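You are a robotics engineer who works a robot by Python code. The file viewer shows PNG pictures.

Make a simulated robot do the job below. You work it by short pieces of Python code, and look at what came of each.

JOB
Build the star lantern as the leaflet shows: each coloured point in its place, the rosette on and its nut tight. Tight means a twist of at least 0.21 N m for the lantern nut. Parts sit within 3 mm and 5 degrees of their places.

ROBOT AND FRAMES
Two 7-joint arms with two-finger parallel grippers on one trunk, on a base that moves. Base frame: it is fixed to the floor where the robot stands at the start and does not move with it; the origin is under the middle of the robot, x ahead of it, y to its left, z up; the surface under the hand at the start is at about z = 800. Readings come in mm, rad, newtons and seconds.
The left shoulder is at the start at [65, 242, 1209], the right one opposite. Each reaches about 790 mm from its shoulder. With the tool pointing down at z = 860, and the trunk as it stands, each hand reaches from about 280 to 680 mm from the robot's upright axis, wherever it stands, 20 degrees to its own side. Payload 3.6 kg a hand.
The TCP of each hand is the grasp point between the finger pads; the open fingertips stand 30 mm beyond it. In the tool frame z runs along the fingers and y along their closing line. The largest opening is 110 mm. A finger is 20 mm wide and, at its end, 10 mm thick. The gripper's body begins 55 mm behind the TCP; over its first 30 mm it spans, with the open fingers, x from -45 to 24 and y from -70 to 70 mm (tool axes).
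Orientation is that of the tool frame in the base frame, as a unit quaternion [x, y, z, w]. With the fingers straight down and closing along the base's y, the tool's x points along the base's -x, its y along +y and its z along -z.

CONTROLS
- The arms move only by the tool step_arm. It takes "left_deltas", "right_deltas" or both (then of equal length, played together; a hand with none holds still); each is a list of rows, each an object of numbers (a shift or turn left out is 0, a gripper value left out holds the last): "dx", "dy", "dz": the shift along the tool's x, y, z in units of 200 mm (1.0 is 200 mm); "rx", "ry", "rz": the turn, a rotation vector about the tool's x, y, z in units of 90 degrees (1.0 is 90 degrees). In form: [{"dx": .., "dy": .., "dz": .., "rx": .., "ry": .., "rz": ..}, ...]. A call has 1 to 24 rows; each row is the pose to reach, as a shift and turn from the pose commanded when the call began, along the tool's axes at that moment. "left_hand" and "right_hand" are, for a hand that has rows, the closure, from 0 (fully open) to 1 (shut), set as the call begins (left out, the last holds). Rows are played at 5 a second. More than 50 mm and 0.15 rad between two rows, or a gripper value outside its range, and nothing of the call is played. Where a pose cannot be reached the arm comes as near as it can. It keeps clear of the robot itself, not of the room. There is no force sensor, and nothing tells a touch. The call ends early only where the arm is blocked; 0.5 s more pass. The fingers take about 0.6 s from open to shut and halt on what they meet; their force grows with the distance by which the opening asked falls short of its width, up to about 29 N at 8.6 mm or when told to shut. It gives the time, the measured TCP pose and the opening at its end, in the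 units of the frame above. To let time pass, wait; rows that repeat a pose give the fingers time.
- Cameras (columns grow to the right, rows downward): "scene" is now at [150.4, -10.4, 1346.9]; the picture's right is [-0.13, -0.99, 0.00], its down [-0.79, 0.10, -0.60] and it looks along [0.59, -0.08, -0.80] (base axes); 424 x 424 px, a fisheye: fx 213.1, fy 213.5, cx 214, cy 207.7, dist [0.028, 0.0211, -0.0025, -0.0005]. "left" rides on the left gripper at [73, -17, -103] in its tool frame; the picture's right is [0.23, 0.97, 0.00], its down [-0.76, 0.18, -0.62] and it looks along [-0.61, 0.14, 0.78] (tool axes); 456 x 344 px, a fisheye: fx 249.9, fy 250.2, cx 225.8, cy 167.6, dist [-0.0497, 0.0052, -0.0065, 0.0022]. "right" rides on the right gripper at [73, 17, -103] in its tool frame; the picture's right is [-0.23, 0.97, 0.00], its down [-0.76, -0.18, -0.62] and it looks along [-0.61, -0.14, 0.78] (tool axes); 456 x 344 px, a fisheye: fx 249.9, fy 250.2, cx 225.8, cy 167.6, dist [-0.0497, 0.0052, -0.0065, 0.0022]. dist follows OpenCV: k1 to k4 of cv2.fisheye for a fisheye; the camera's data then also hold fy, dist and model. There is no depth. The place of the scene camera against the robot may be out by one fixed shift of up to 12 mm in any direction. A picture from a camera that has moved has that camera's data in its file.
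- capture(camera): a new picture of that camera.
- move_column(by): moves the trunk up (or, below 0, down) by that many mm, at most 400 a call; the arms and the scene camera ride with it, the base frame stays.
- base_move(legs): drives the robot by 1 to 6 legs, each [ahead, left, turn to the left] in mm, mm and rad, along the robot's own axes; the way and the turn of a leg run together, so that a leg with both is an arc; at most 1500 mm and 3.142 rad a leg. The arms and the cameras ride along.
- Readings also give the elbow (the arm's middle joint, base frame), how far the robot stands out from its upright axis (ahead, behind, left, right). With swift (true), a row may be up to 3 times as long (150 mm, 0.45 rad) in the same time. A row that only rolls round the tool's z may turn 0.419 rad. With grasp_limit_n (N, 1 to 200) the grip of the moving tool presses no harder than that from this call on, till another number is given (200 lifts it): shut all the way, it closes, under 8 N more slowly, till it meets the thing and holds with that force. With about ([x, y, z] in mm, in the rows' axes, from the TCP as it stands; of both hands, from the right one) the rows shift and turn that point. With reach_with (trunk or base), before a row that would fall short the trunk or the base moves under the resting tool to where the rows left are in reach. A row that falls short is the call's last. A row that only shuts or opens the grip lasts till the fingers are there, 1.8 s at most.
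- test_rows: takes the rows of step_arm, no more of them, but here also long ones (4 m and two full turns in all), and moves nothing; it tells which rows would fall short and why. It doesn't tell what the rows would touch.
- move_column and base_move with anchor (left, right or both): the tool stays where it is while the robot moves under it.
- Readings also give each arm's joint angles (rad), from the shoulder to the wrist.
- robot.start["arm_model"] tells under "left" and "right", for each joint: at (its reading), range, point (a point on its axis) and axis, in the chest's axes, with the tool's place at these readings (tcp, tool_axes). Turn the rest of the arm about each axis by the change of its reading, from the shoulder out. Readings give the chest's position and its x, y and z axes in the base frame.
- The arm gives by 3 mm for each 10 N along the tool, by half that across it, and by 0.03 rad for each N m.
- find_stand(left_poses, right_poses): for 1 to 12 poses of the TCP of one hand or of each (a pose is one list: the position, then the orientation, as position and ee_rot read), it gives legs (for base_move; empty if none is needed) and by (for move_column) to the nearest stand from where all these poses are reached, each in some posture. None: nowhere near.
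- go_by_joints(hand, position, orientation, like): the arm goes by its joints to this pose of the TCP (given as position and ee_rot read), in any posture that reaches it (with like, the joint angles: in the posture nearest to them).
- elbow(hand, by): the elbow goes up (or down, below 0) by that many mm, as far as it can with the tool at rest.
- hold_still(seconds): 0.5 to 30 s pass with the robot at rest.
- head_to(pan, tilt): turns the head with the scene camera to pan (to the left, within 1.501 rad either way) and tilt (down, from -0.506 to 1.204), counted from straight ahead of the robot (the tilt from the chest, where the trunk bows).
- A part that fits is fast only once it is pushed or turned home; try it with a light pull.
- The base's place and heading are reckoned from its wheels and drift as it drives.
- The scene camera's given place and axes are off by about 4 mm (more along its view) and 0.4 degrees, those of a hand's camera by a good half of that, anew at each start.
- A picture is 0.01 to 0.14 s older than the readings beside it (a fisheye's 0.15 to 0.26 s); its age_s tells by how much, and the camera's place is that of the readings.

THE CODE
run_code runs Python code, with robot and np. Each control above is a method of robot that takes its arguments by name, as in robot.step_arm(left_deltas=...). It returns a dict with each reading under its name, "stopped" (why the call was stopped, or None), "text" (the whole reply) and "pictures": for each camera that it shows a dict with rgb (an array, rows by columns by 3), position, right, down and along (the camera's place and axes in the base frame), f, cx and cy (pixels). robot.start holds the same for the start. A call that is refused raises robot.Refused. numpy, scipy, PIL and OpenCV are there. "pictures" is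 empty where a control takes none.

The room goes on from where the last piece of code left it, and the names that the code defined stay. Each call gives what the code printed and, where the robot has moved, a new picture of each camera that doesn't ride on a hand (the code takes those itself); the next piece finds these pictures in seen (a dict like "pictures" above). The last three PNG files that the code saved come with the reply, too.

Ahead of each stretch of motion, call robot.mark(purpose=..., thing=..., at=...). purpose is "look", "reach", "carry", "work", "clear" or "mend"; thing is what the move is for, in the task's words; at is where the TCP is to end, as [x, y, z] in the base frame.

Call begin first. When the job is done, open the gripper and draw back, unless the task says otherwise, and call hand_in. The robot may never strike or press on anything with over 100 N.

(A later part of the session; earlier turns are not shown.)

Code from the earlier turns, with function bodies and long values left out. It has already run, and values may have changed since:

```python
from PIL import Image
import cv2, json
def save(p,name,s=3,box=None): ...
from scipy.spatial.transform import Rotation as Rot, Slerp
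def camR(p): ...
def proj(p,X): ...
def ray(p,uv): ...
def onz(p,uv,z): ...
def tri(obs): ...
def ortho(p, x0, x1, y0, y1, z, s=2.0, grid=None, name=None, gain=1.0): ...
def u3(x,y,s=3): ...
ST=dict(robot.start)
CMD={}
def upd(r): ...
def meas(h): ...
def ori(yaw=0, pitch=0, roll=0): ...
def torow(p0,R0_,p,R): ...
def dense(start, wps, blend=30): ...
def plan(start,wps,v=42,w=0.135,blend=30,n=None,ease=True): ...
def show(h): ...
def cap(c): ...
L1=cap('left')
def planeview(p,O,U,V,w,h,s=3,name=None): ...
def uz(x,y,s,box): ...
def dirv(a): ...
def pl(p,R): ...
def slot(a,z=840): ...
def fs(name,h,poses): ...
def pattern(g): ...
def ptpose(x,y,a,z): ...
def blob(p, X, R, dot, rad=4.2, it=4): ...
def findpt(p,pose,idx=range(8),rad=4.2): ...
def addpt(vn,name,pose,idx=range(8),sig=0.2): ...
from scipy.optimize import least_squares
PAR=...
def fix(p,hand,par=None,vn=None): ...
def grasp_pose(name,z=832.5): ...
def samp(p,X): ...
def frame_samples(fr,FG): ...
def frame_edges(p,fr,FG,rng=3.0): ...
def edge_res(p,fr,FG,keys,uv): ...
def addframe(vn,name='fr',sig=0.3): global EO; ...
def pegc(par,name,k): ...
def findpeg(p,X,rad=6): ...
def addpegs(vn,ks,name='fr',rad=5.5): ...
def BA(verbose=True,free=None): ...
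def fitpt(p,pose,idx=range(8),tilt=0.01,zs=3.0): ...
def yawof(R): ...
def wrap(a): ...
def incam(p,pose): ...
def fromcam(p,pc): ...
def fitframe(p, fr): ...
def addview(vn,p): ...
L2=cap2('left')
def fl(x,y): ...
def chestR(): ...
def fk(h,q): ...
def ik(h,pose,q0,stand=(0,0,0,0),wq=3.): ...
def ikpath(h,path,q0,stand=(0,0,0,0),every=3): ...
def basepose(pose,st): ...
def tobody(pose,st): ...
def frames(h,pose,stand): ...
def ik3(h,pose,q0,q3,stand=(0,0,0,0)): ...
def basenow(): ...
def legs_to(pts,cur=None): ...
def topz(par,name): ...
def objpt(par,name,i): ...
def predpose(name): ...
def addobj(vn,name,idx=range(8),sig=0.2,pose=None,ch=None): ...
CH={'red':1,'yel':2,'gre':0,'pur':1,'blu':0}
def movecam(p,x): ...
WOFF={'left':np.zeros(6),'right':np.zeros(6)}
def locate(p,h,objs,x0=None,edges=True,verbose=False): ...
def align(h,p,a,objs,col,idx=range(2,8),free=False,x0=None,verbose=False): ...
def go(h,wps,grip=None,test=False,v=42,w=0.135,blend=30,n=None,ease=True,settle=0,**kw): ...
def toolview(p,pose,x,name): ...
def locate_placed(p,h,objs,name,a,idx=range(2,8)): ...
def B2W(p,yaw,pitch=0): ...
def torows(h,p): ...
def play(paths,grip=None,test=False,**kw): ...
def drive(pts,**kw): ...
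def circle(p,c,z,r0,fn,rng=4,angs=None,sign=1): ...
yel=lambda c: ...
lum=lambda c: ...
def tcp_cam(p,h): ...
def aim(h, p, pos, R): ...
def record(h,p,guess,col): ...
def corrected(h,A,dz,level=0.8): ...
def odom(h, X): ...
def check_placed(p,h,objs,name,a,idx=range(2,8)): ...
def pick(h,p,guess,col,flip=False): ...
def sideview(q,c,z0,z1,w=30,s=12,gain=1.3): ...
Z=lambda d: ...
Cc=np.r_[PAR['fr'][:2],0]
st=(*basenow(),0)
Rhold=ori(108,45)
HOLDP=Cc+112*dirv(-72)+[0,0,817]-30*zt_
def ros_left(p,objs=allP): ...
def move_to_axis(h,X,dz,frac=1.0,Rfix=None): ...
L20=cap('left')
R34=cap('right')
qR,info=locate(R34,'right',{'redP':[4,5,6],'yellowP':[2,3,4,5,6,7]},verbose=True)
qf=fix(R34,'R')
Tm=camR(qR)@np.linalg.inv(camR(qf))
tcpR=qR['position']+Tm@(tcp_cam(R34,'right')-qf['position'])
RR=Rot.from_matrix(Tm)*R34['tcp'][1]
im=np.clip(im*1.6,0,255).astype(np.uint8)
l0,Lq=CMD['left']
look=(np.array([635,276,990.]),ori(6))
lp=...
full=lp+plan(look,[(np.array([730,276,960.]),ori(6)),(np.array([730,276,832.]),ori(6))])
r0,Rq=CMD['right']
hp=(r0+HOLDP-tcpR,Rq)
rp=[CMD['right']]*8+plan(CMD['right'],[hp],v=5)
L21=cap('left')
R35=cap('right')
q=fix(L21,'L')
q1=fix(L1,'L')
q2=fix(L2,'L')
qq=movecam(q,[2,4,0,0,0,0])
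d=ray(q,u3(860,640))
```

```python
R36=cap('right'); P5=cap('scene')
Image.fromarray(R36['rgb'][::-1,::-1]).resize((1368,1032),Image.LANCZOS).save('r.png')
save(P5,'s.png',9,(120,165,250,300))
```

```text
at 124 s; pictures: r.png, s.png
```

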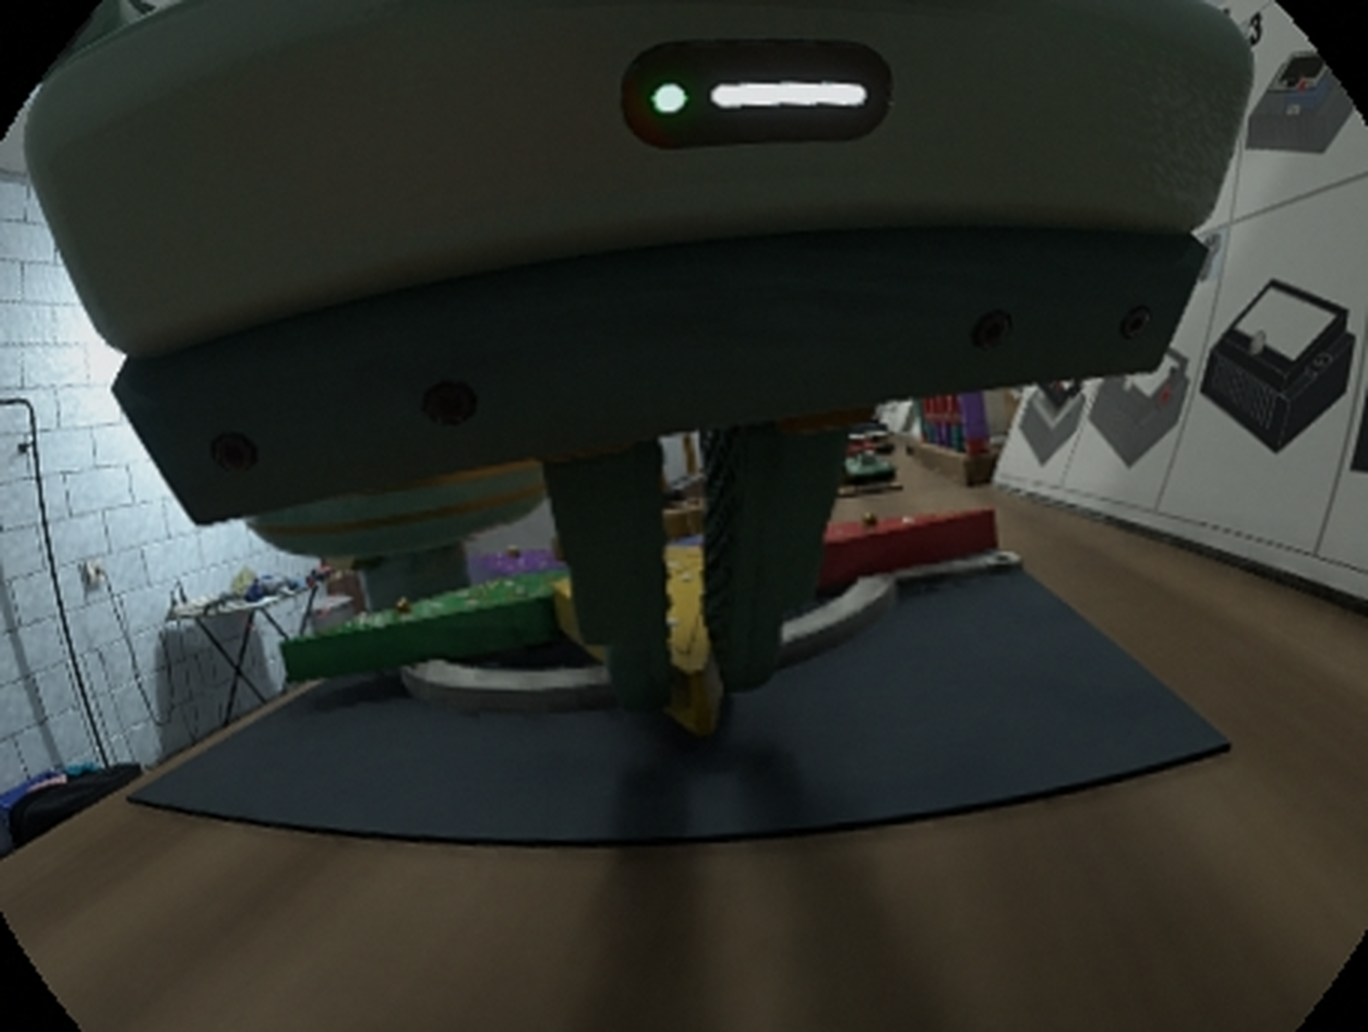

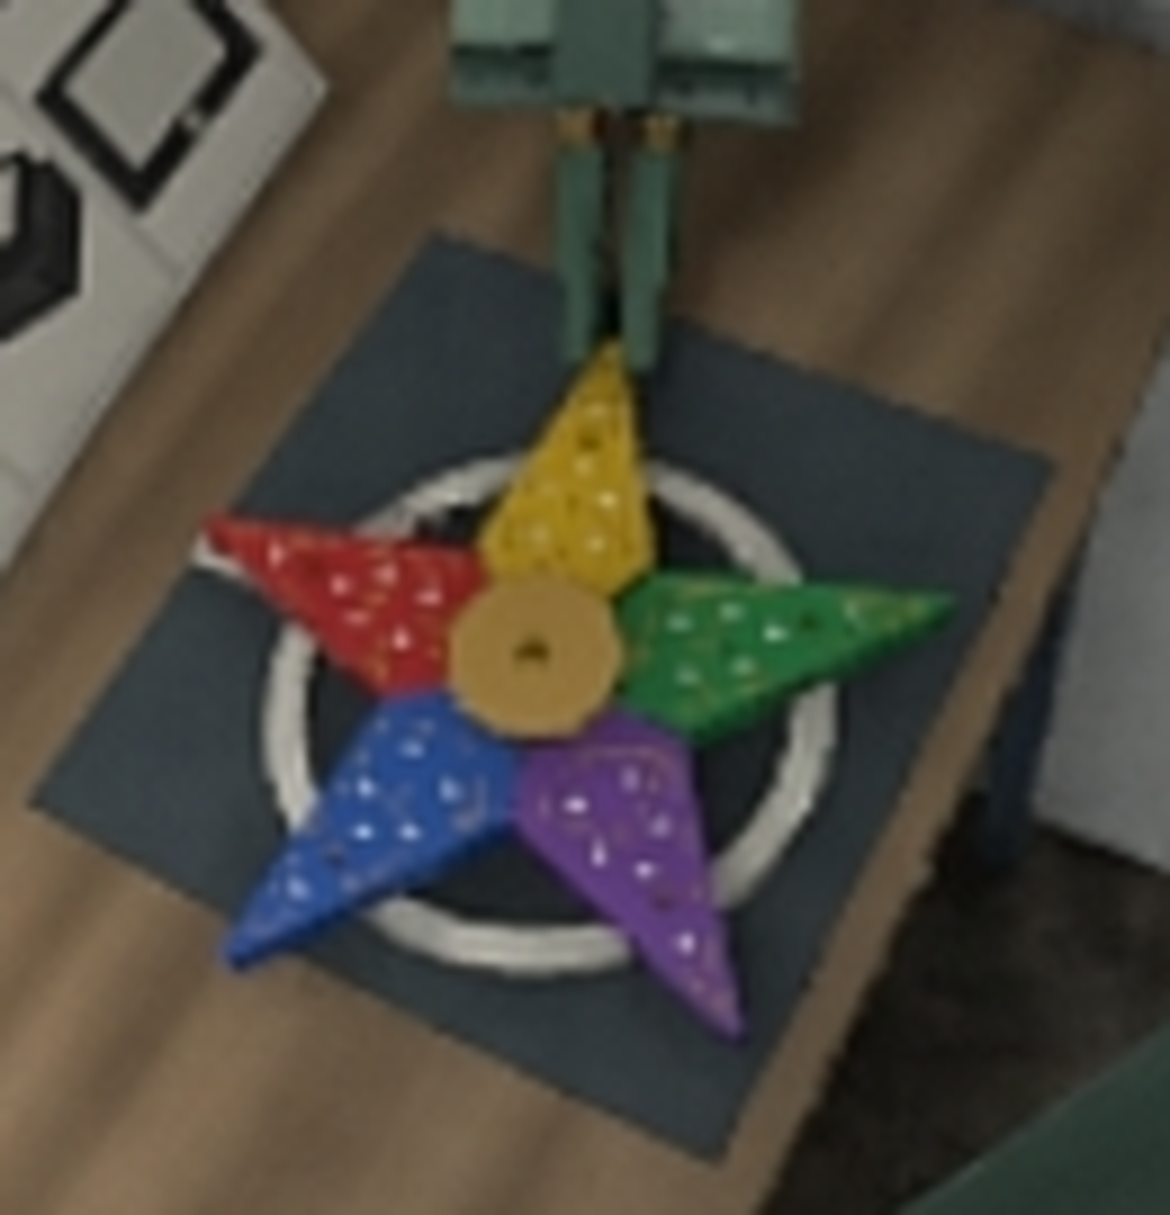

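```python
robot.mark(purpose='mend',thing='yellow point',at=HOLDP.tolist())
go('right',[CMD['right']],grip=0.73,n=1,settle=2); show('right')
R37=cap('right'); P6=cap('scene')
def crop_r(p,box=(150,120,290,260),s=5,g=1.7):
    im=Image.fromarray(np.clip(p['rgb'][::-1,::-1]*g,0,255).astype(np.uint8)).crop(box); return np.array(im.resize((im.width*s,im.height*s),Image.LANCZOS))
Image.fromarray(np.hstack([crop_r(R35),crop_r(R37)])).save('r.png')
save(P6,'s.png',9,(120,165,250,300))
for p in(R35,R37):
    qR,info=locate(p,'right',{'yellowP':[4,5,6,7]},x0=[-1,5,-2,0,0,0]); print(info)
```

```text
right pos [ 403.3 -394.8  840.2] err [1.3 0.6 0.9] rot err deg [-0.39  0.17  0.16] w 29.4 q [1.246, 0.405, -1.443, 0.668, -1.868, 2.084, 0.201] elb [194.2, -421.4, 1083.2] chest [120.7, 15.6, 1209.8] t 124.5
edges 3 rms 0.13 dots 3 rms 0.17 cam [-0.3  3.8 -1.4] [-1.3 -0.5 -4.3] sd [0.9 1.1 0.5 2.6 2.2 4.9]
edges 0 rms 0.00 dots 3 rms 0.28 cam [  4.2 -10.7  -1.2] [ 2.2  0.2 -9.3] sd [1.1 2.6 0.8 3.2 2.9 5.5]
at 125 s; pictures: scene, r.png, s.png
```

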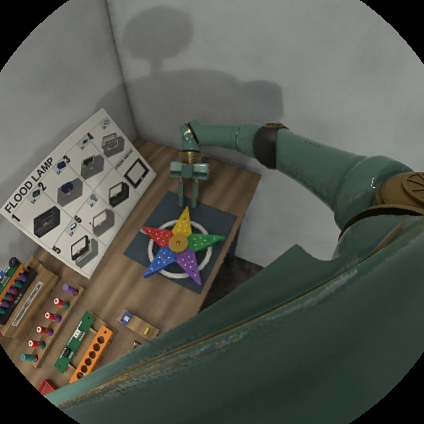

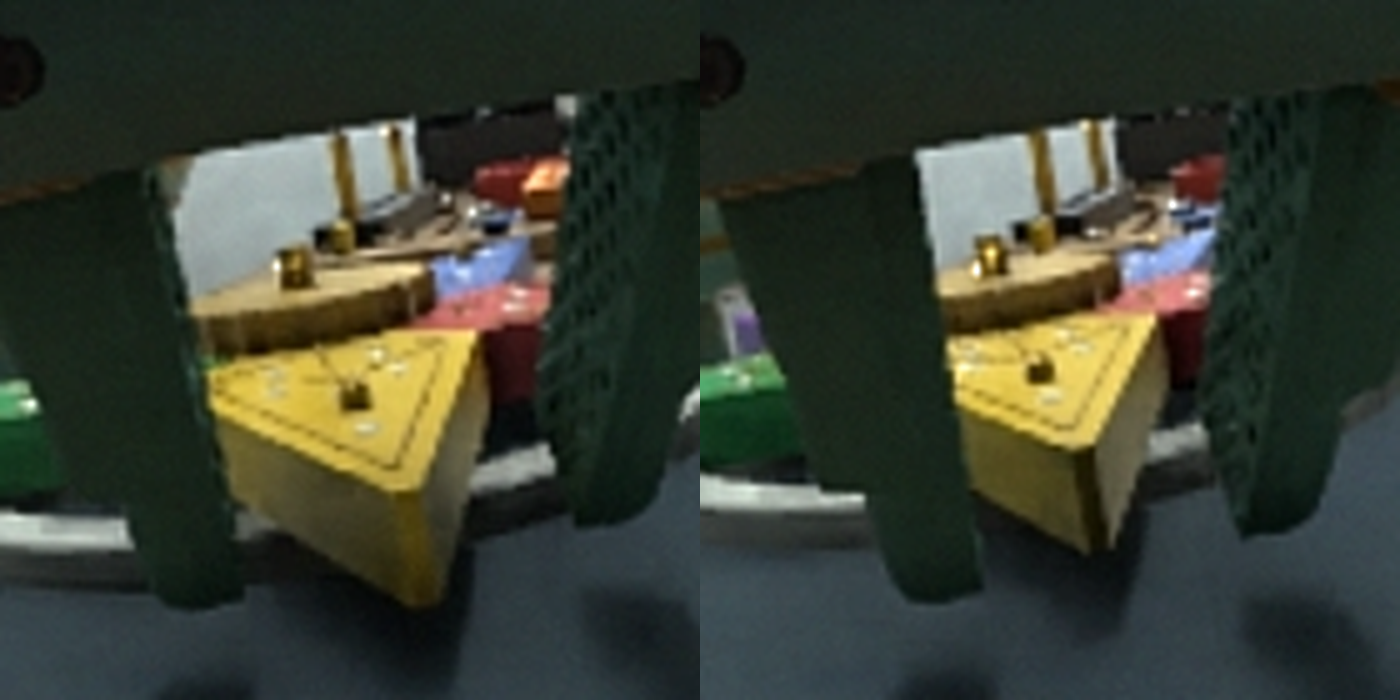

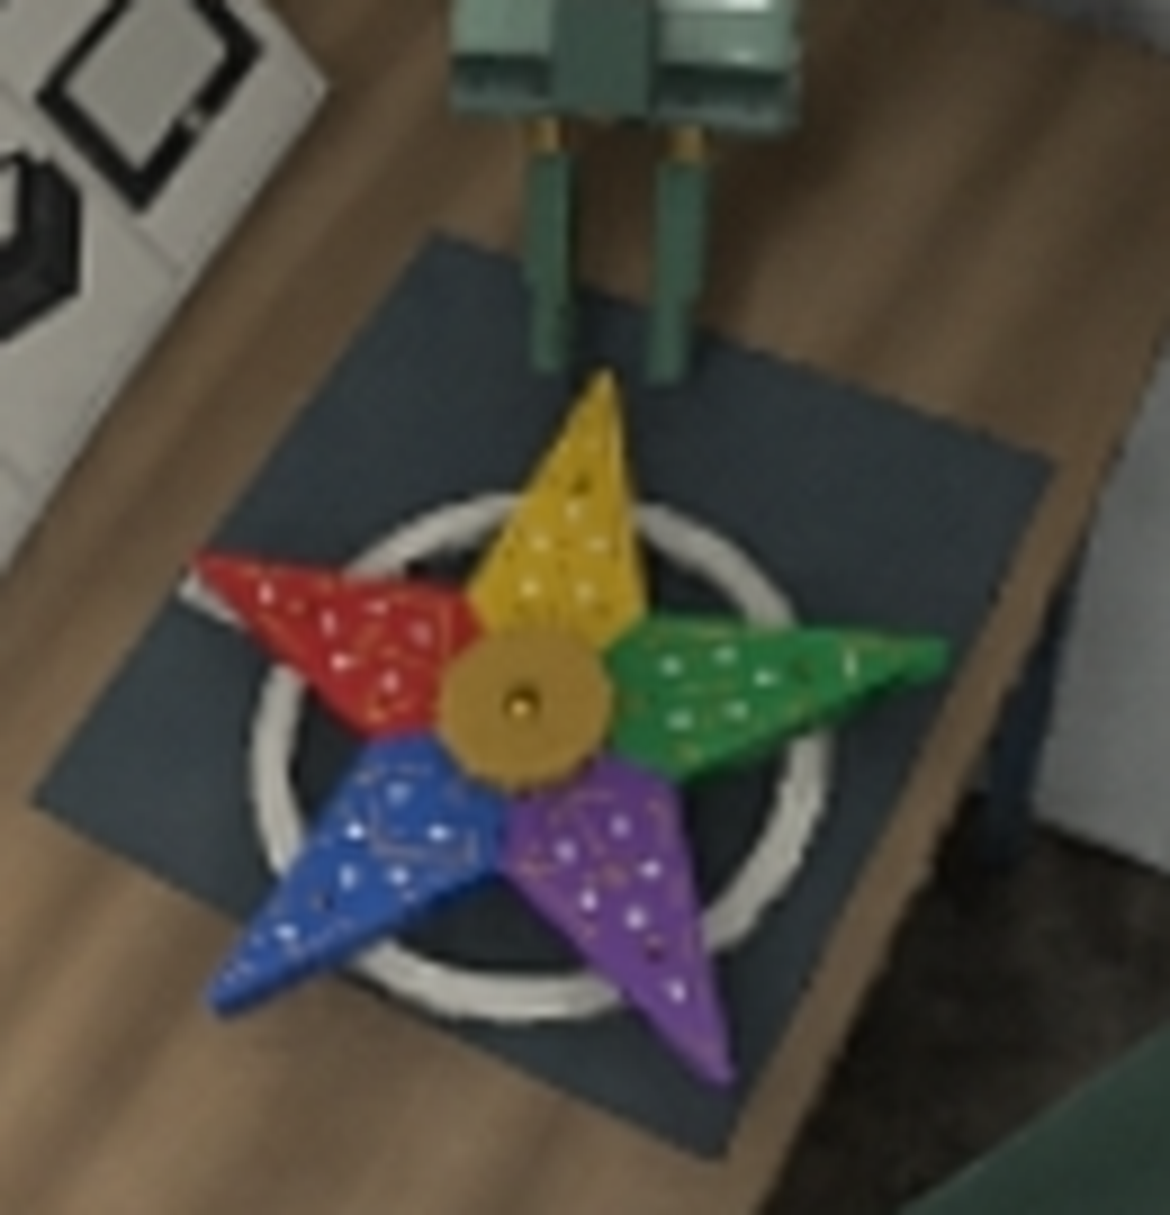

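```python
CMD['left']=(tcp_cam(L21,'left'),L21['tcp'][1]); print(CMD['left'][0])
q=fix(L21,'L'); NUT=onz(q,u3(603,406),810.5); print(NUT)
hv=(np.r_[NUT[:2],885],ori(2))
wp=[(np.array([NUT[0]-8,NUT[1]+1,968]),ori(2)),(np.r_[NUT[:2],930],ori(2)),hv]
tt=go('left',wp+[(np.r_[NUT[:2],832],ori(2))],test=True)['text']; print(tt)
if 'every row' in tt:
    robot.mark(purpose='reach',thing='lantern nut',at=[float(NUT[0]),float(NUT[1]),832])
    go('left',wp,v=26,blend=22,grip=0.56,settle=2); show('left')
    L22=cap('left'); save(L22,'l.png',3)
    ortho(fix(L22,'L'),690,770,230,320,810.5,10,5,'o.png',1.5)
```

```text
[630.12389038 276.8010436  985.67584857]
[726.76978946 273.87628355 810.5       ]
every row is in reach
left pos [727.9 274.5 882.6] err [ 1.1  0.6 -2.4] rot err deg [0.11 0.35 0.18] w 47.9 q [1.541, 1.319, -1.827, 1.433, -1.941, 1.379, -2.838] elb [500.6, 412.0, 1184.9] chest [120.0, 16.5, 1213.0] t 126.8
at 127 s; pictures: scene, l.png, o.png
```

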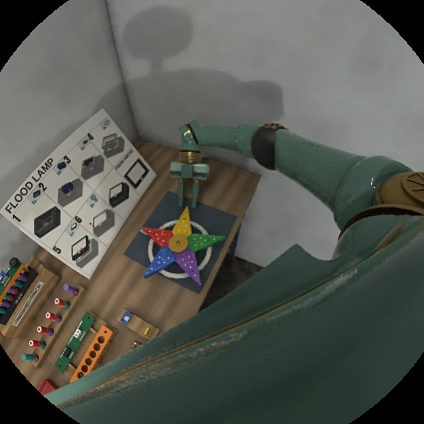

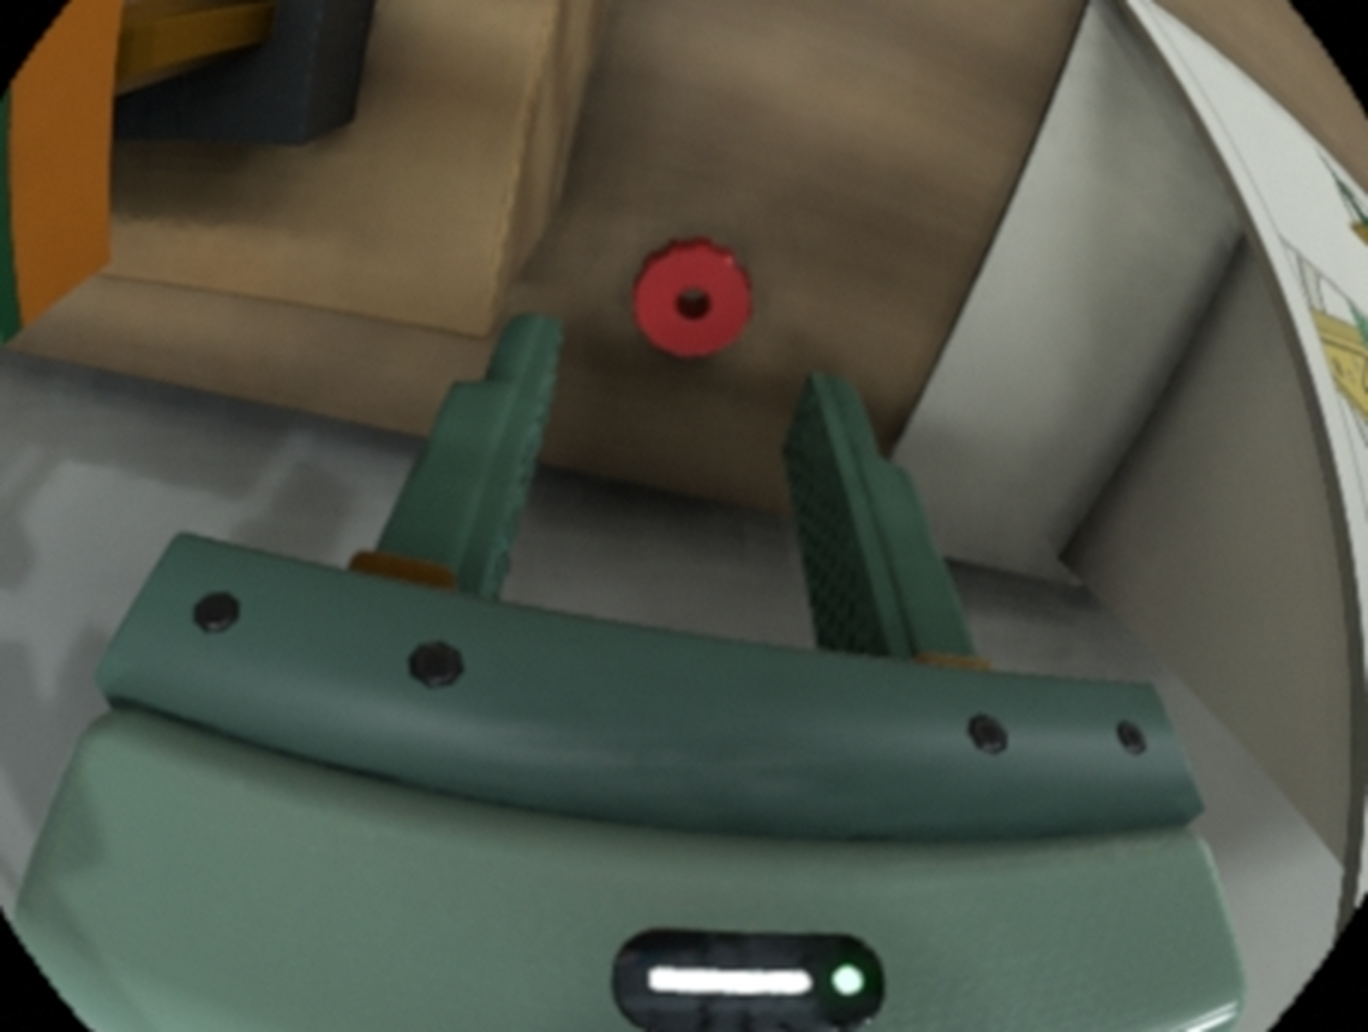

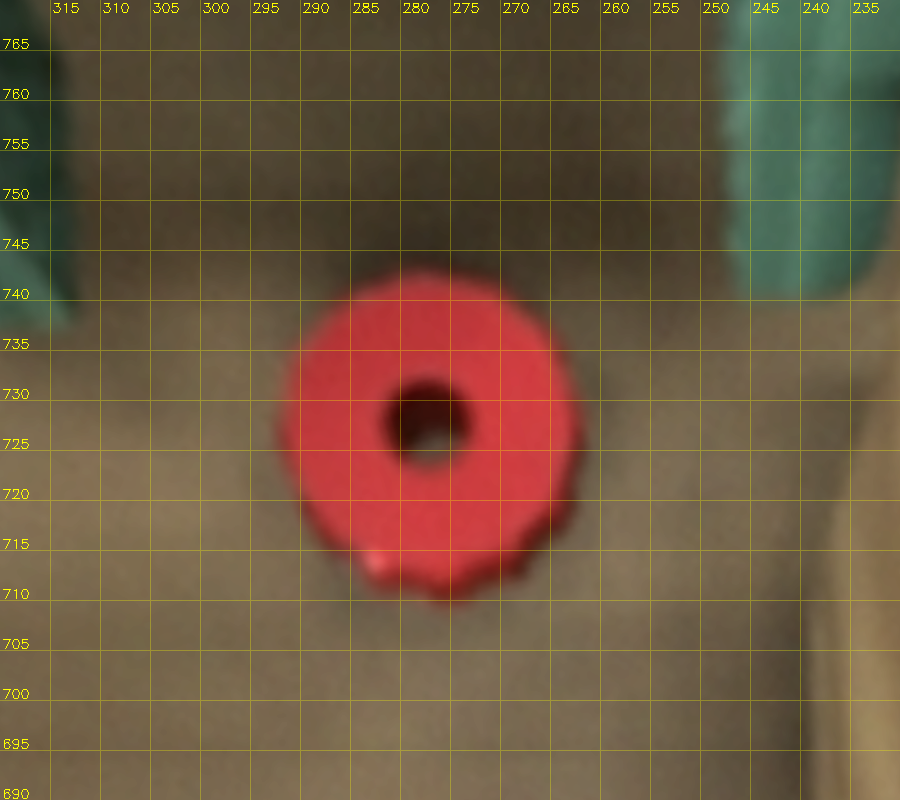

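```python
q=fix(L22,'L'); tp=tcp_cam(L22,'left'); tR=L22['tcp'][1]
red=lambda c:c[...,0]-c[...,1]
for z in(810.5,812.5):
    b=circle(q,[727.5,277.3],z,4.4,red,2.5,sign=-1); a=circle(q,b[0],z,15,red,3,angs=np.arange(-80,100,5)); print(z,b,a)
def toolpt(p,uv,axis,val):
    q=fix(p,'L'); tp=tcp_cam(p,'left'); tR=p['tcp'][1]; o=tR.inv().apply(q['position']-tp); d=tR.inv().apply(ray(q,uv)); return (o+d*(val-o[axis])/d[axis]).round(1)
save(L22,'l.png',14,(235,110,305,170))
for uv in[u3(812,374),u3(783,450)]: print(toolpt(L22,uv,1,23.95),toolpt(L22,uv,2,30))
print(toolpt(L22,u3(561,317),2,30))
print('stand corner',onz(q,u3(490,335),879).round(0),'orange',onz(q,u3(108,262),941).round(0))
```

```text
810.5 (array([727.55991236, 277.19417456]), np.float64(4.1791728952542755), 60, np.float64(0.04507724594149032)) (array([727.69972125, 277.07355557]), np.float64(14.569712417883416), 36, np.float64(0.0840903975327354))
812.5 (array([726.75827785, 276.93083303]), np.float64(4.135000919336308), 60, np.float64(0.044391752601561585)) (array([726.89645701, 276.81272611]), np.float64(14.40170029207715), 36, np.float64(0.08553498303371132))
[ 9.5 23.9 31. ] [10.  23.6 30. ]
[-10.   23.9  31.6] [-9.  23.5 30. ]
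[ 11.  -27.1  30. ]
stand corner [713. 239. 879.] orange [680. 215. 941.]
at 127 s; pictures: l.png
```

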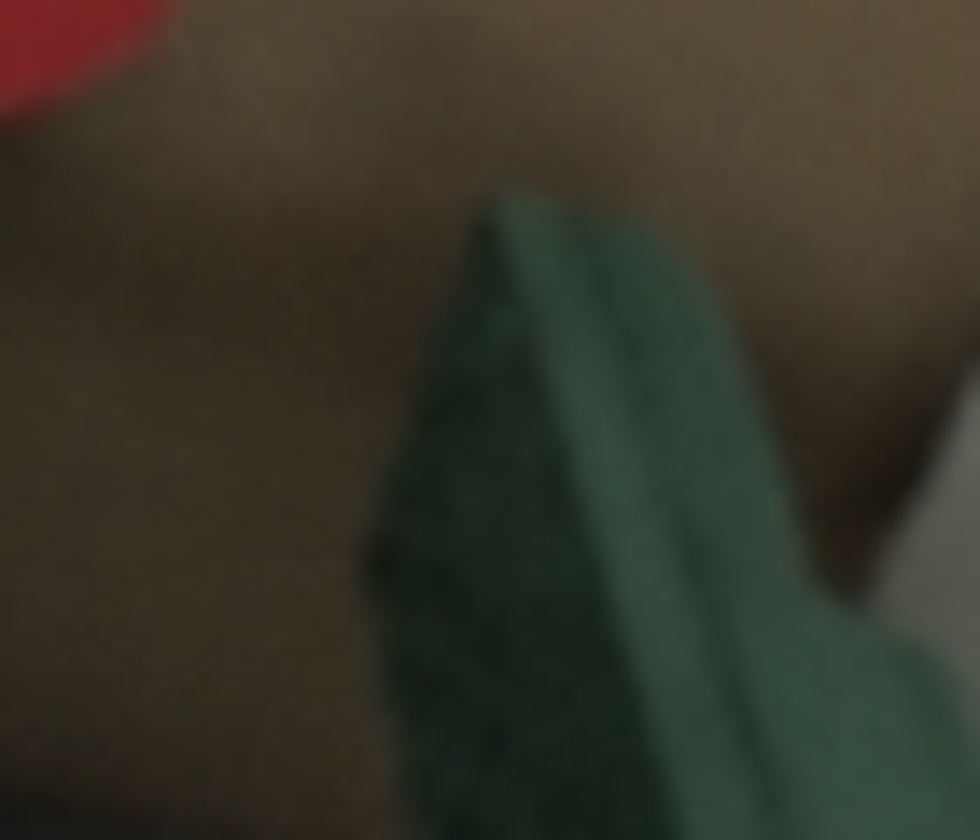

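```python
CMD['left']=(tp,CMD['left'][1])
gp=(np.array([726.9+.3,276.9+1.2,832.8]),Rot.from_rotvec(-0.7*(L22['tcp'][1]*CMD['left'][1].inv()).as_rotvec()*[1,1,0])*CMD['left'][1]); print(gp[0]-tp)
go('left',[(gp[0]+[0,0,25],gp[1]),gp],v=16,blend=12,settle=1); show('left')
L23=cap('left'); q=fix(L23,'L')
for z in(811,813):
    b=circle(q,[727,277],z,4.2,red,2.5,sign=-1); a=circle(q,b[0],z,14.5,red,3,angs=np.arange(-80,100,5)); print(z,b,a,L23['tcp'][1].inv().apply(np.r_[b[0],z]-tcp_cam(L23,'left')).round(2))
save(L23,'l.png',3)
```

```text
[ -2.07865822   2.74470841 -51.10291932]
left pos [725.8 277.6 831. ] err [-1.4 -0.5 -1.8] rot err deg [-0.03 -0.1   0.18] w 47.9 q [1.407, 1.265, -1.829, 1.358, -1.874, 1.203, -2.796] elb [508.4, 400.8, 1166.9] chest [120.0, 16.5, 1213.0] t 128.5
811 (array([729.13872728, 275.49749724]), np.float64(4.06857693609476), 60, np.float64(0.059586170685535844)) (array([729.22747331, 275.35455539]), np.float64(14.774394162191017), 36, np.float64(0.09236196783801631)) [-1.51 -1.89 22.01]
813 (array([727.92557533, 275.19175767]), np.float64(4.004664865869377), 60, np.float64(0.062237539563122724)) (array([728.00151306, 275.05073207]), np.float64(14.534991231797655), 36, np.float64(0.09656255453744755)) [-0.3  -2.15 20.01]
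at 129 s; pictures: scene, l.png
```

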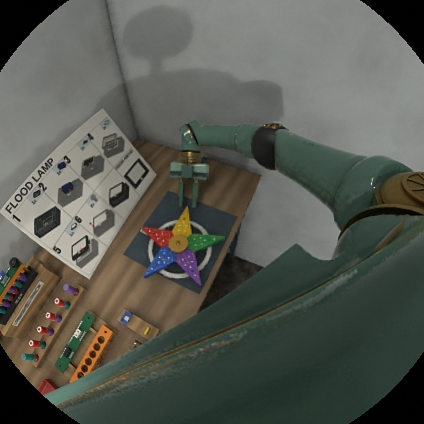

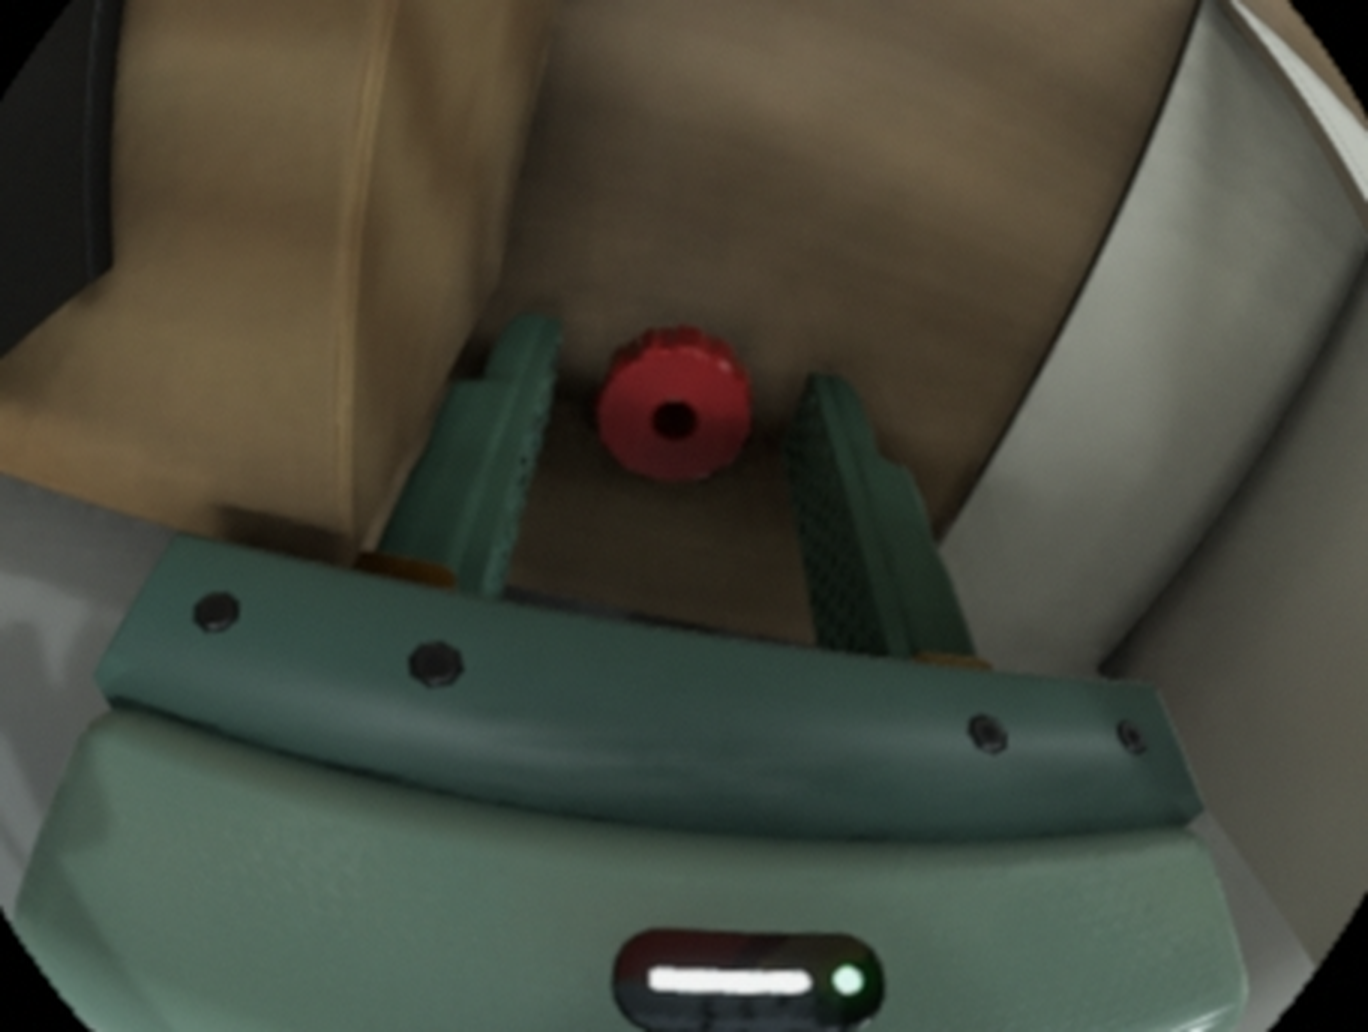

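```python
go('left',[CMD['left']],grip=1,n=1,grasp_limit_n=20,settle=1); show('left')
L24=cap('left'); q=fix(L24,'L'); z=812.6
b=circle(q,[728,276],z,4.1,red,2.5,sign=-1); a=circle(q,b[0],z,14.5,red,3,angs=np.arange(-60,80,5)); print(b,a,L24['tcp'][1].inv().apply(np.r_[b[0],z]-tcp_cam(L24,'left')).round(2))
NUTC=incam(q,(np.r_[b[0],z],Rot.identity()))
l0,Lq=CMD['left']
if 27<ST['left_gripper_width']<33:
    wp=[(l0+[0,0,120],Lq),(l0+[-25,0,170],Lq),(np.array([570,215,1005.]),ori(50)),(np.array([480,20,995.]),ori(135)),(np.array([390,-180,950.]),ori(215)),(np.array([357,-249,900.]),ori(250))]
    lp=plan(CMD['left'],wp,v=40,w=.21,blend=30); print(len(lp))
    tt=play({'left':lp},test=True)['text']; print(tt)
    ikpath('left',lp,ST['left_joint angles'],st,every=4)
    if 'every row' in tt:
        robot.mark(purpose='carry',thing='lantern nut',at=[357,-249,874])
        play({'left':lp+[lp[-1]]*2},swift=True); show('left'); show('right')
        L25=cap('left'); save(L25,'l.png',3)
```

```text
left pos [726.5 276.5 831. ] err [-0.7 -1.6 -1.8] rot err deg [-0.03  0.01  0.18] w 28.6 q [1.408, 1.267, -1.829, 1.361, -1.876, 1.206, -2.794] elb [511.9, 402.3, 1169.3] chest [119.9, 16.4, 1213.0] t 129.7
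(array([726.92926168, 275.8616952 ]), np.float64(3.9853483916735444), 60, np.float64(0.03554820741505993)) (array([726.66643837, 275.60935921]), np.float64(15.026945169575464), 28, np.float64(0.18932987697449022)) [-0.37 -1.58 20.86]
26
every row is in reach
0 [727. 278. 855.] [ 1.46  1.3  -1.82  1.4  -1.91  1.28 -2.82] err 0.0 elbow [ 504.  409. 1177.]
4 [ 693.  273. 1002.] [ 1.78  1.51 -1.71  1.73 -2.15  1.82 -2.85] err 0.0 elbow [ 465.  452. 1209.]
8 [ 567.  207. 1005.] [ 1.79  1.59 -1.71  2.28 -2.2   1.86 -1.57] err 0.0 elbow [ 443.  468. 1207.]
12 [516.  97. 999.] [ 1.68  1.23 -1.64  2.37 -2.21  1.84 -0.26] err 0.0 elbow [ 523.  386. 1205.]
16 [464. -15. 987.] [ 1.52  0.77 -1.49  2.27 -2.35  1.98  0.85] err 0.0 elbow [ 570.  254. 1168.]
20 [ 410. -135.  960.] [ 1.36  0.31 -1.42  1.96 -2.6   2.15  1.7 ] err 0.0 elbow [ 545.  119. 1112.]
24 [ 362. -238.  908.] [ 1.21 -0.06 -1.4   1.52 -2.81  2.14  2.44] err 0.0 elbow [ 472.   28. 1068.]
25 [ 357. -249.  900.] [ 1.2  -0.1  -1.41  1.46 -2.81  2.11  2.53] err 0.0 elbow [ 463.   19. 1066.]
left pos [ 355.3 -247.9  901.3] err [-1.7  1.1  1.3] rot err deg [-0.26  0.38  0.21] w 28.6 q [1.285, -0.098, -1.506, 1.468, -2.642, 1.983, 2.655] elb [474.3, 16.6, 1083.4] chest [120.7, 16.3, 1211.0] t 136.9
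right pos [ 403.3 -394.6  840.5] err [1.3 0.8 1.2] rot err deg [-0.39  0.17  0.16] w 29.4 q [1.248, 0.408, -1.449, 0.675, -1.861, 2.079, 0.206] elb [192.2, -421.8, 1080.0] chest [120.7, 16.3, 1211.0] t 136.9
at 137 s; pictures: scene, l.png
```

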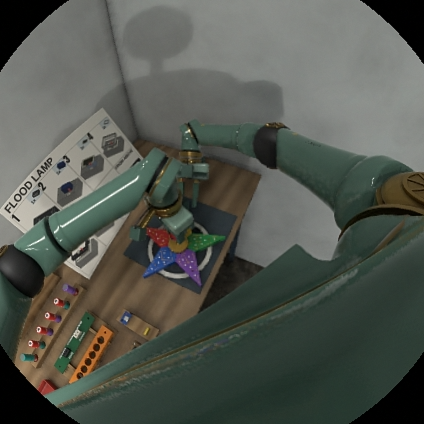

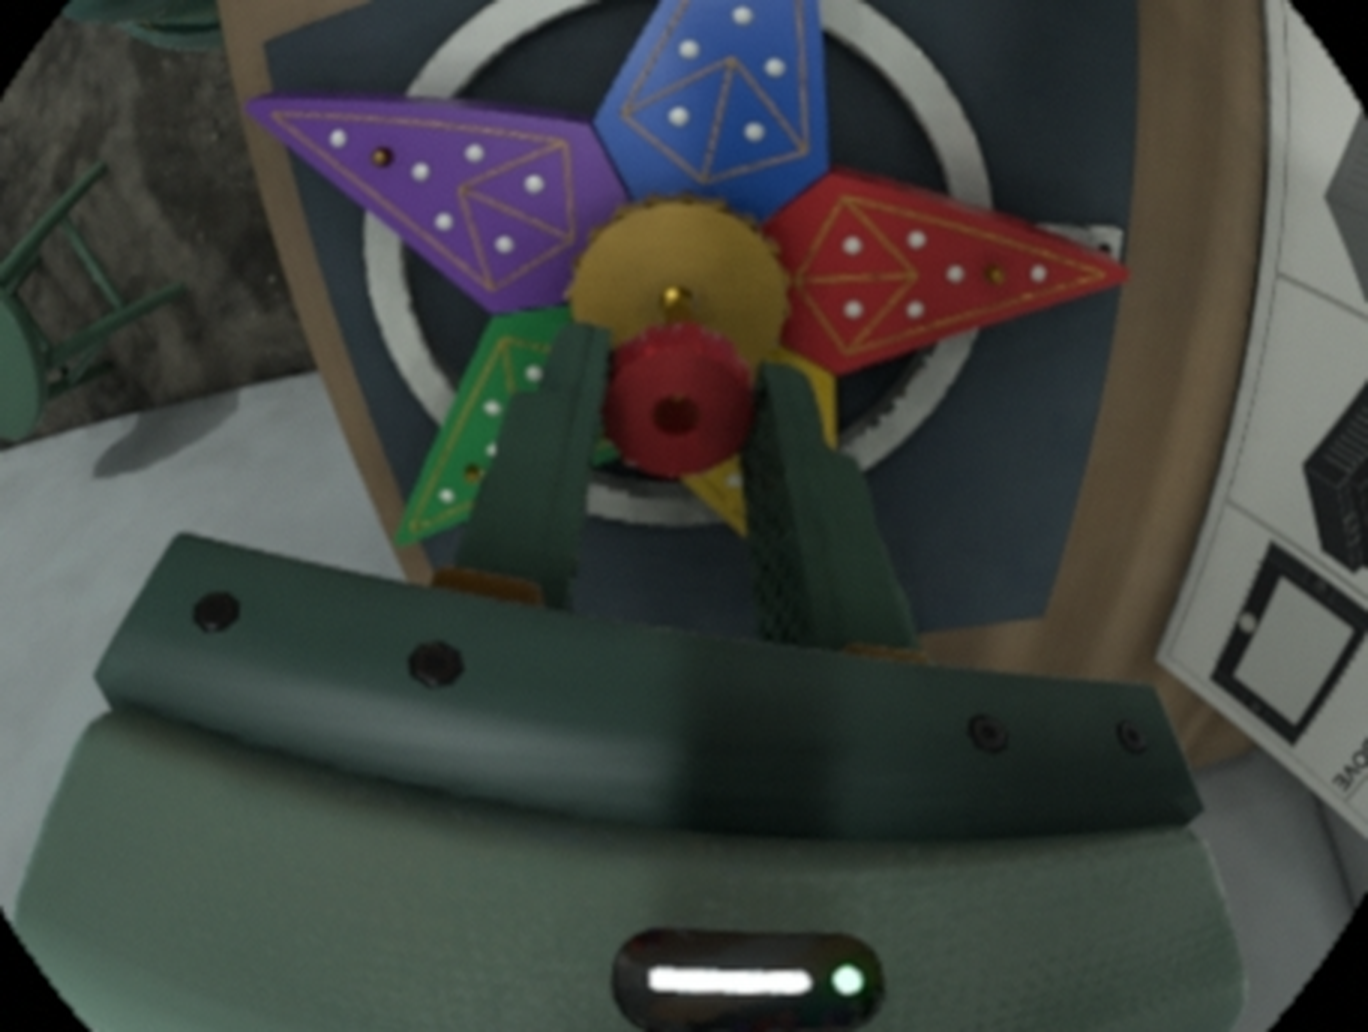

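```python
def guess(p,h,pairs):
    q=fix(p,h[0].upper())
    r=least_squares(lambda x:np.concatenate([proj(movecam(q,[x[0],x[1],0,0,0,x[2]]),objpt(PAR,n,i))-uv for n,i,uv in pairs]),np.zeros(3),x_scale=[1,1,.01]); print('guess',r.x.round(3),r.fun.round(1))
    return [r.x[0],r.x[1],0,0,0,r.x[2]]
x0=guess(L25,'left',[('redP',7,u3(1038,273)),('purpleP',7,u3(338,138)),('blueP',6,u3(742,15))])
objsN={'redP':range(2,8),'purpleP':range(2,8),'blueP':range(2,7),'greenP':[7]}
qL,info=locate(L25,'left',objsN,x0=x0,verbose=True); print(info)
def nut_left(q,angs=np.arange(-50,51,5)):
    X,Rr=fromcam(q,NUTC); z=X[2]; d=np.degrees(np.arctan2(*(X-q['position'])[[1,0]]))
    b=circle(q,X,z,4.1,red,2.5,sign=-1); a=circle(q,X,z,14.5,red,3,angs=d+angs)
    print('model',X.round(2),'hole',b,'far rim',a[0].round(2),round(a[1],2),'tilt',np.degrees(Rr.apply([0,0,1])[:2]).round(2)); return np.r_[b[0],z],Rr
X,Rn=nut_left(qL); print('offset',(X[:2]-PAR['fr'][:2]).round(2))
print('stud top seen',onz(qL,u3(676,303),841.7).round(1),PAR['fr'])
save(L25,'l.png',10,(185,80,270,170))
```

```text
guess [ 6.9860e+00 -1.6844e+01 -1.0000e-03] [ 0.6  0.  -0.7 -0.1  0.1  0.3]
[(('redP', 2), [0.1, -0.3]), (('redP', 3), [0.1, -0.2]), (('redP', 4), [0.1, -0.2]), (('redP', 5), [0.0, -0.2]), (('redP', 6), [0.0, -0.1]), (('redP', 7), [0.0, -0.1]), (('purpleP', 2), [-0.3, -0.0]), (('purpleP', 3), [-0.2, -0.1]), (('purpleP', 4), [-0.3, -0.2]), (('purpleP', 5), [-0.2, -0.1]), (('purpleP', 6), [-0.3, -0.2]), (('purpleP', 7), [-0.4, -0.4]), (('blueP', 2), [-0.0, 0.5]), (('blueP', 3), [-0.1, 0.5]), (('blueP', 4), [0.2, 0.4]), (('blueP', 5), [-0.1, 0.5]), (('blueP', 6), [0.1, 0.4]), (('greenP', 7), [0.1, 0.2])]
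edges 52 rms 0.32 dots 18 rms 0.24 cam [  6.8 -16.8   0.5] [-0.2 -1.3  1. ] sd [0.2 0.2 0.1 1.1 1.  0.7]
model [ 360.97 -265.58  879.95] hole (array([ 360.84834199, -265.39550113]), np.float64(4.330966306846974), 60, np.float64(0.04673602069517058)) far rim [ 360.15 -267.3 ] 12.87 tilt [-0.2  -0.03]
offset [-0.68 -2.83]
stud top seen [ 361.4 -258.7  841.7] [ 3.61527257e+02 -2.62564427e+02 -8.49134253e-02]
at 137 s; pictures: l.png
```

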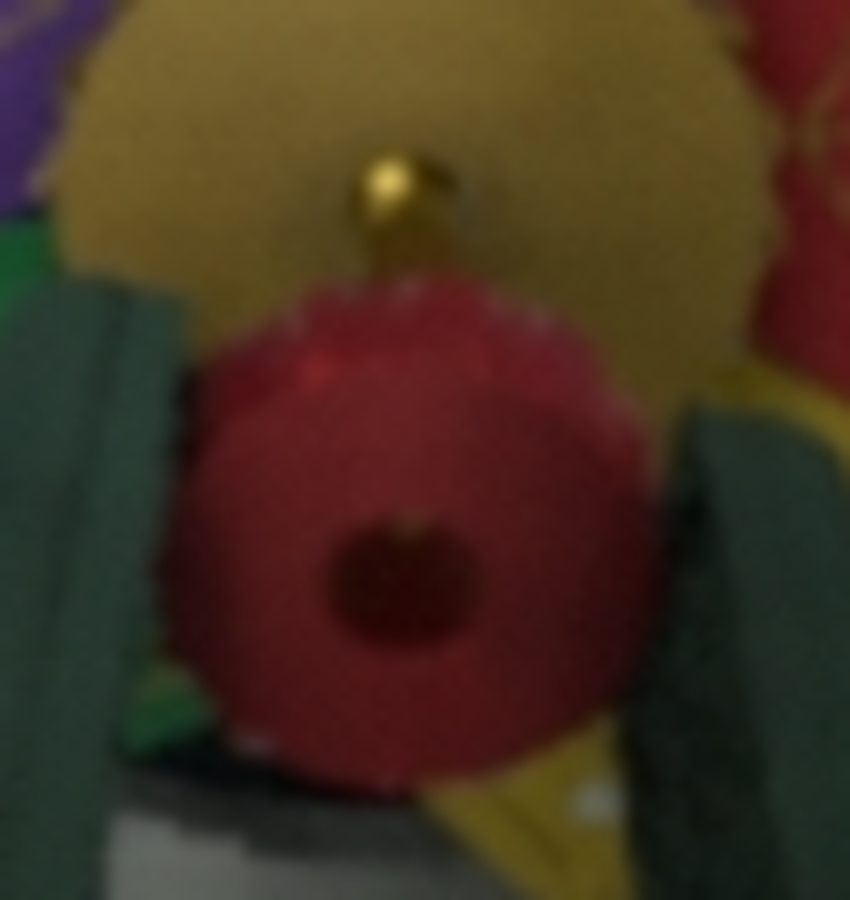

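```python
def locate(p,h,objs,x0=None,edges=True,verbose=False,ds=0.2,extra=[]):
    p=fix(p,h[0].upper()); x=WOFF[h].copy() if x0 is None else np.array(x0,float); xs=x.copy(); xs[2:5]=0
    for it in range(4):
        q=movecam(p,x); e=frame_edges(q,PAR['fr'],PAR['FG']) if edges else []; ks=[k for k,_ in e]; euv=np.array([u for _,u in e]); X=[a for a,b in extra];UV=[b for a,b in extra];nm=[('x',i) for i in range(len(extra))]
        for name,idx in objs.items():
            q['dotch']=CH[name[:3]]
            for i in idx:
                Xi=objpt(PAR,name,i); uv,pk,d=blob(q,Xi,predpose(name)[1],i>=2)
                if uv is not None and pk>18 and 3.4<d<6.3 and 2<uv[0]<453 and 2<uv[1]<341: X.append(Xi);UV.append(uv);nm.append((name,i))
        X=np.array(X).reshape(-1,3);UV=np.array(UV).reshape(-1,2)
        def f(x):
            q=movecam(p,x); return np.r_[edge_res(q,PAR['fr'],PAR['FG'],ks,euv)/.25 if e else [],((proj(q,X)-UV)/ds).ravel(),(x-xs)/[6,6,1.5,.003,.003,.03]]
        r=least_squares(f,x,loss='soft_l1',f_scale=1.5); x=r.x
    sd=np.sqrt(np.diag(np.linalg.inv(r.jac.T@r.jac))); n=len(e)
    info='edges %d rms %.2f dots %d rms %.2f cam %s %s sd %s'%(n,r.fun[:n].std()*.25 if n else 0,len(X),r.fun[n:-6].std()*ds if len(X) else 0,x[:3].round(1),(x[3:]*1e3).round(1),np.r_[sd[:3],sd[3:]*1e3].round(1))
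    if verbose: print(list(zip(nm,(r.fun[n:-6].reshape(-1,2)*ds).round(1).tolist())))
    WOFF[h]=x.copy()
    return movecam(p,x),info
qL,info=locate(L25,'left',objsN,ds=0.7); print(info)
for name,a,idx in(('redP',0,range(2,8)),('purpleP',144,range(2,8)),('blueP',72,range(2,7))):
    qL['dotch']=CH[name[:3]]; p0_=predpose(name); pose,rms=fitpt(qL,p0_,idx,tilt=.001,zs=.05); new=np.r_[pose[0][:2],yawof(pose[1])]; print(name,(new-PAR[name]).round(2),round(rms,2)); PAR[name]=new
qL,info=locate(L25,'left',objsN,ds=0.5); print(info); X,Rn=nut_left(qL); print('offset',(X[:2]-PAR['fr'][:2]).round(2))
R38=cap('right')
qR,info=locate(R38,'right',{'yellowP':[4,5,6,7]},x0=[7.5,-15,-1.4,0,0,0],verbose=True); print(info)
im=cv2.resize(R38['rgb'],None,fx=6,fy=6,interpolation=cv2.INTER_LANCZOS4); im=np.clip(im*1.6,0,255).astype(np.uint8)
for Xk in [Cc+r_*dirv(-72)+s*dirv(18)+[0,0,z] for r_,s in((130,1.7),(130,-1.7),(39.6,28),(39.6,-28)) for z in(810.2,824.5)]+[Cc+[0,0,841.7],Cc+[0,0,833]]:
    u=(proj(qR,Xk)+.5)*6; cv2.circle(im,(int(u[0]),int(u[1])),3,(0,255,255),-1)
Image.fromarray(im[::-1,::-1][800:1550,900:1800]).save('r.png')
def tcp_loc(p,h,q):
    qf=fix(p,h[0].upper()); Tm=camR(q)@np.linalg.inv(camR(qf)); return q['position']+Tm@(tcp_cam(p,h)-qf['position']),Rot.from_matrix(Tm)*p['tcp'][1]
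tcpR,RR=tcp_loc(R38,'right',qR); print(tcpR)
```

```text
edges 53 rms 0.30 dots 18 rms 0.26 cam [  7.  -16.9   0.5] [-0.2 -0.9 -0.4] sd [0.4 0.4 0.2 1.7 1.7 2.1]
redP [-0.03 -0.28  0.05] 0.03
purpleP [ 0.35 -0.05  0.16] 0.09
blueP [0.25 0.24 0.17] 0.05
edges 53 rms 0.29 dots 18 rms 0.09 cam [  7.2 -16.9   0.5] [-0.1 -0.3 -0.9] sd [0.3 0.3 0.2 1.4 1.5 1.5]
model [ 361.1  -265.65  879.89] hole (array([ 360.97703924, -265.47083623]), np.float64(4.330519642994061), 60, np.float64(0.053180167986446314)) far rim [ 360.26 -267.35] 12.88 tilt [-0.15 -0.04]
offset [-0.55 -2.91]
[(('yellowP', 5), [-0.0, 0.1])]
edges 1 rms 0.00 dots 1 rms 0.04 cam [ 10.7 -18.1   1.1] [ 0.9 -0.3  6.9] sd [ 3.8  3.6  0.8  2.9  3.  19.9]
[ 412.12108152 -412.68524006  840.46884049]
at 137 s; pictures: r.png
```

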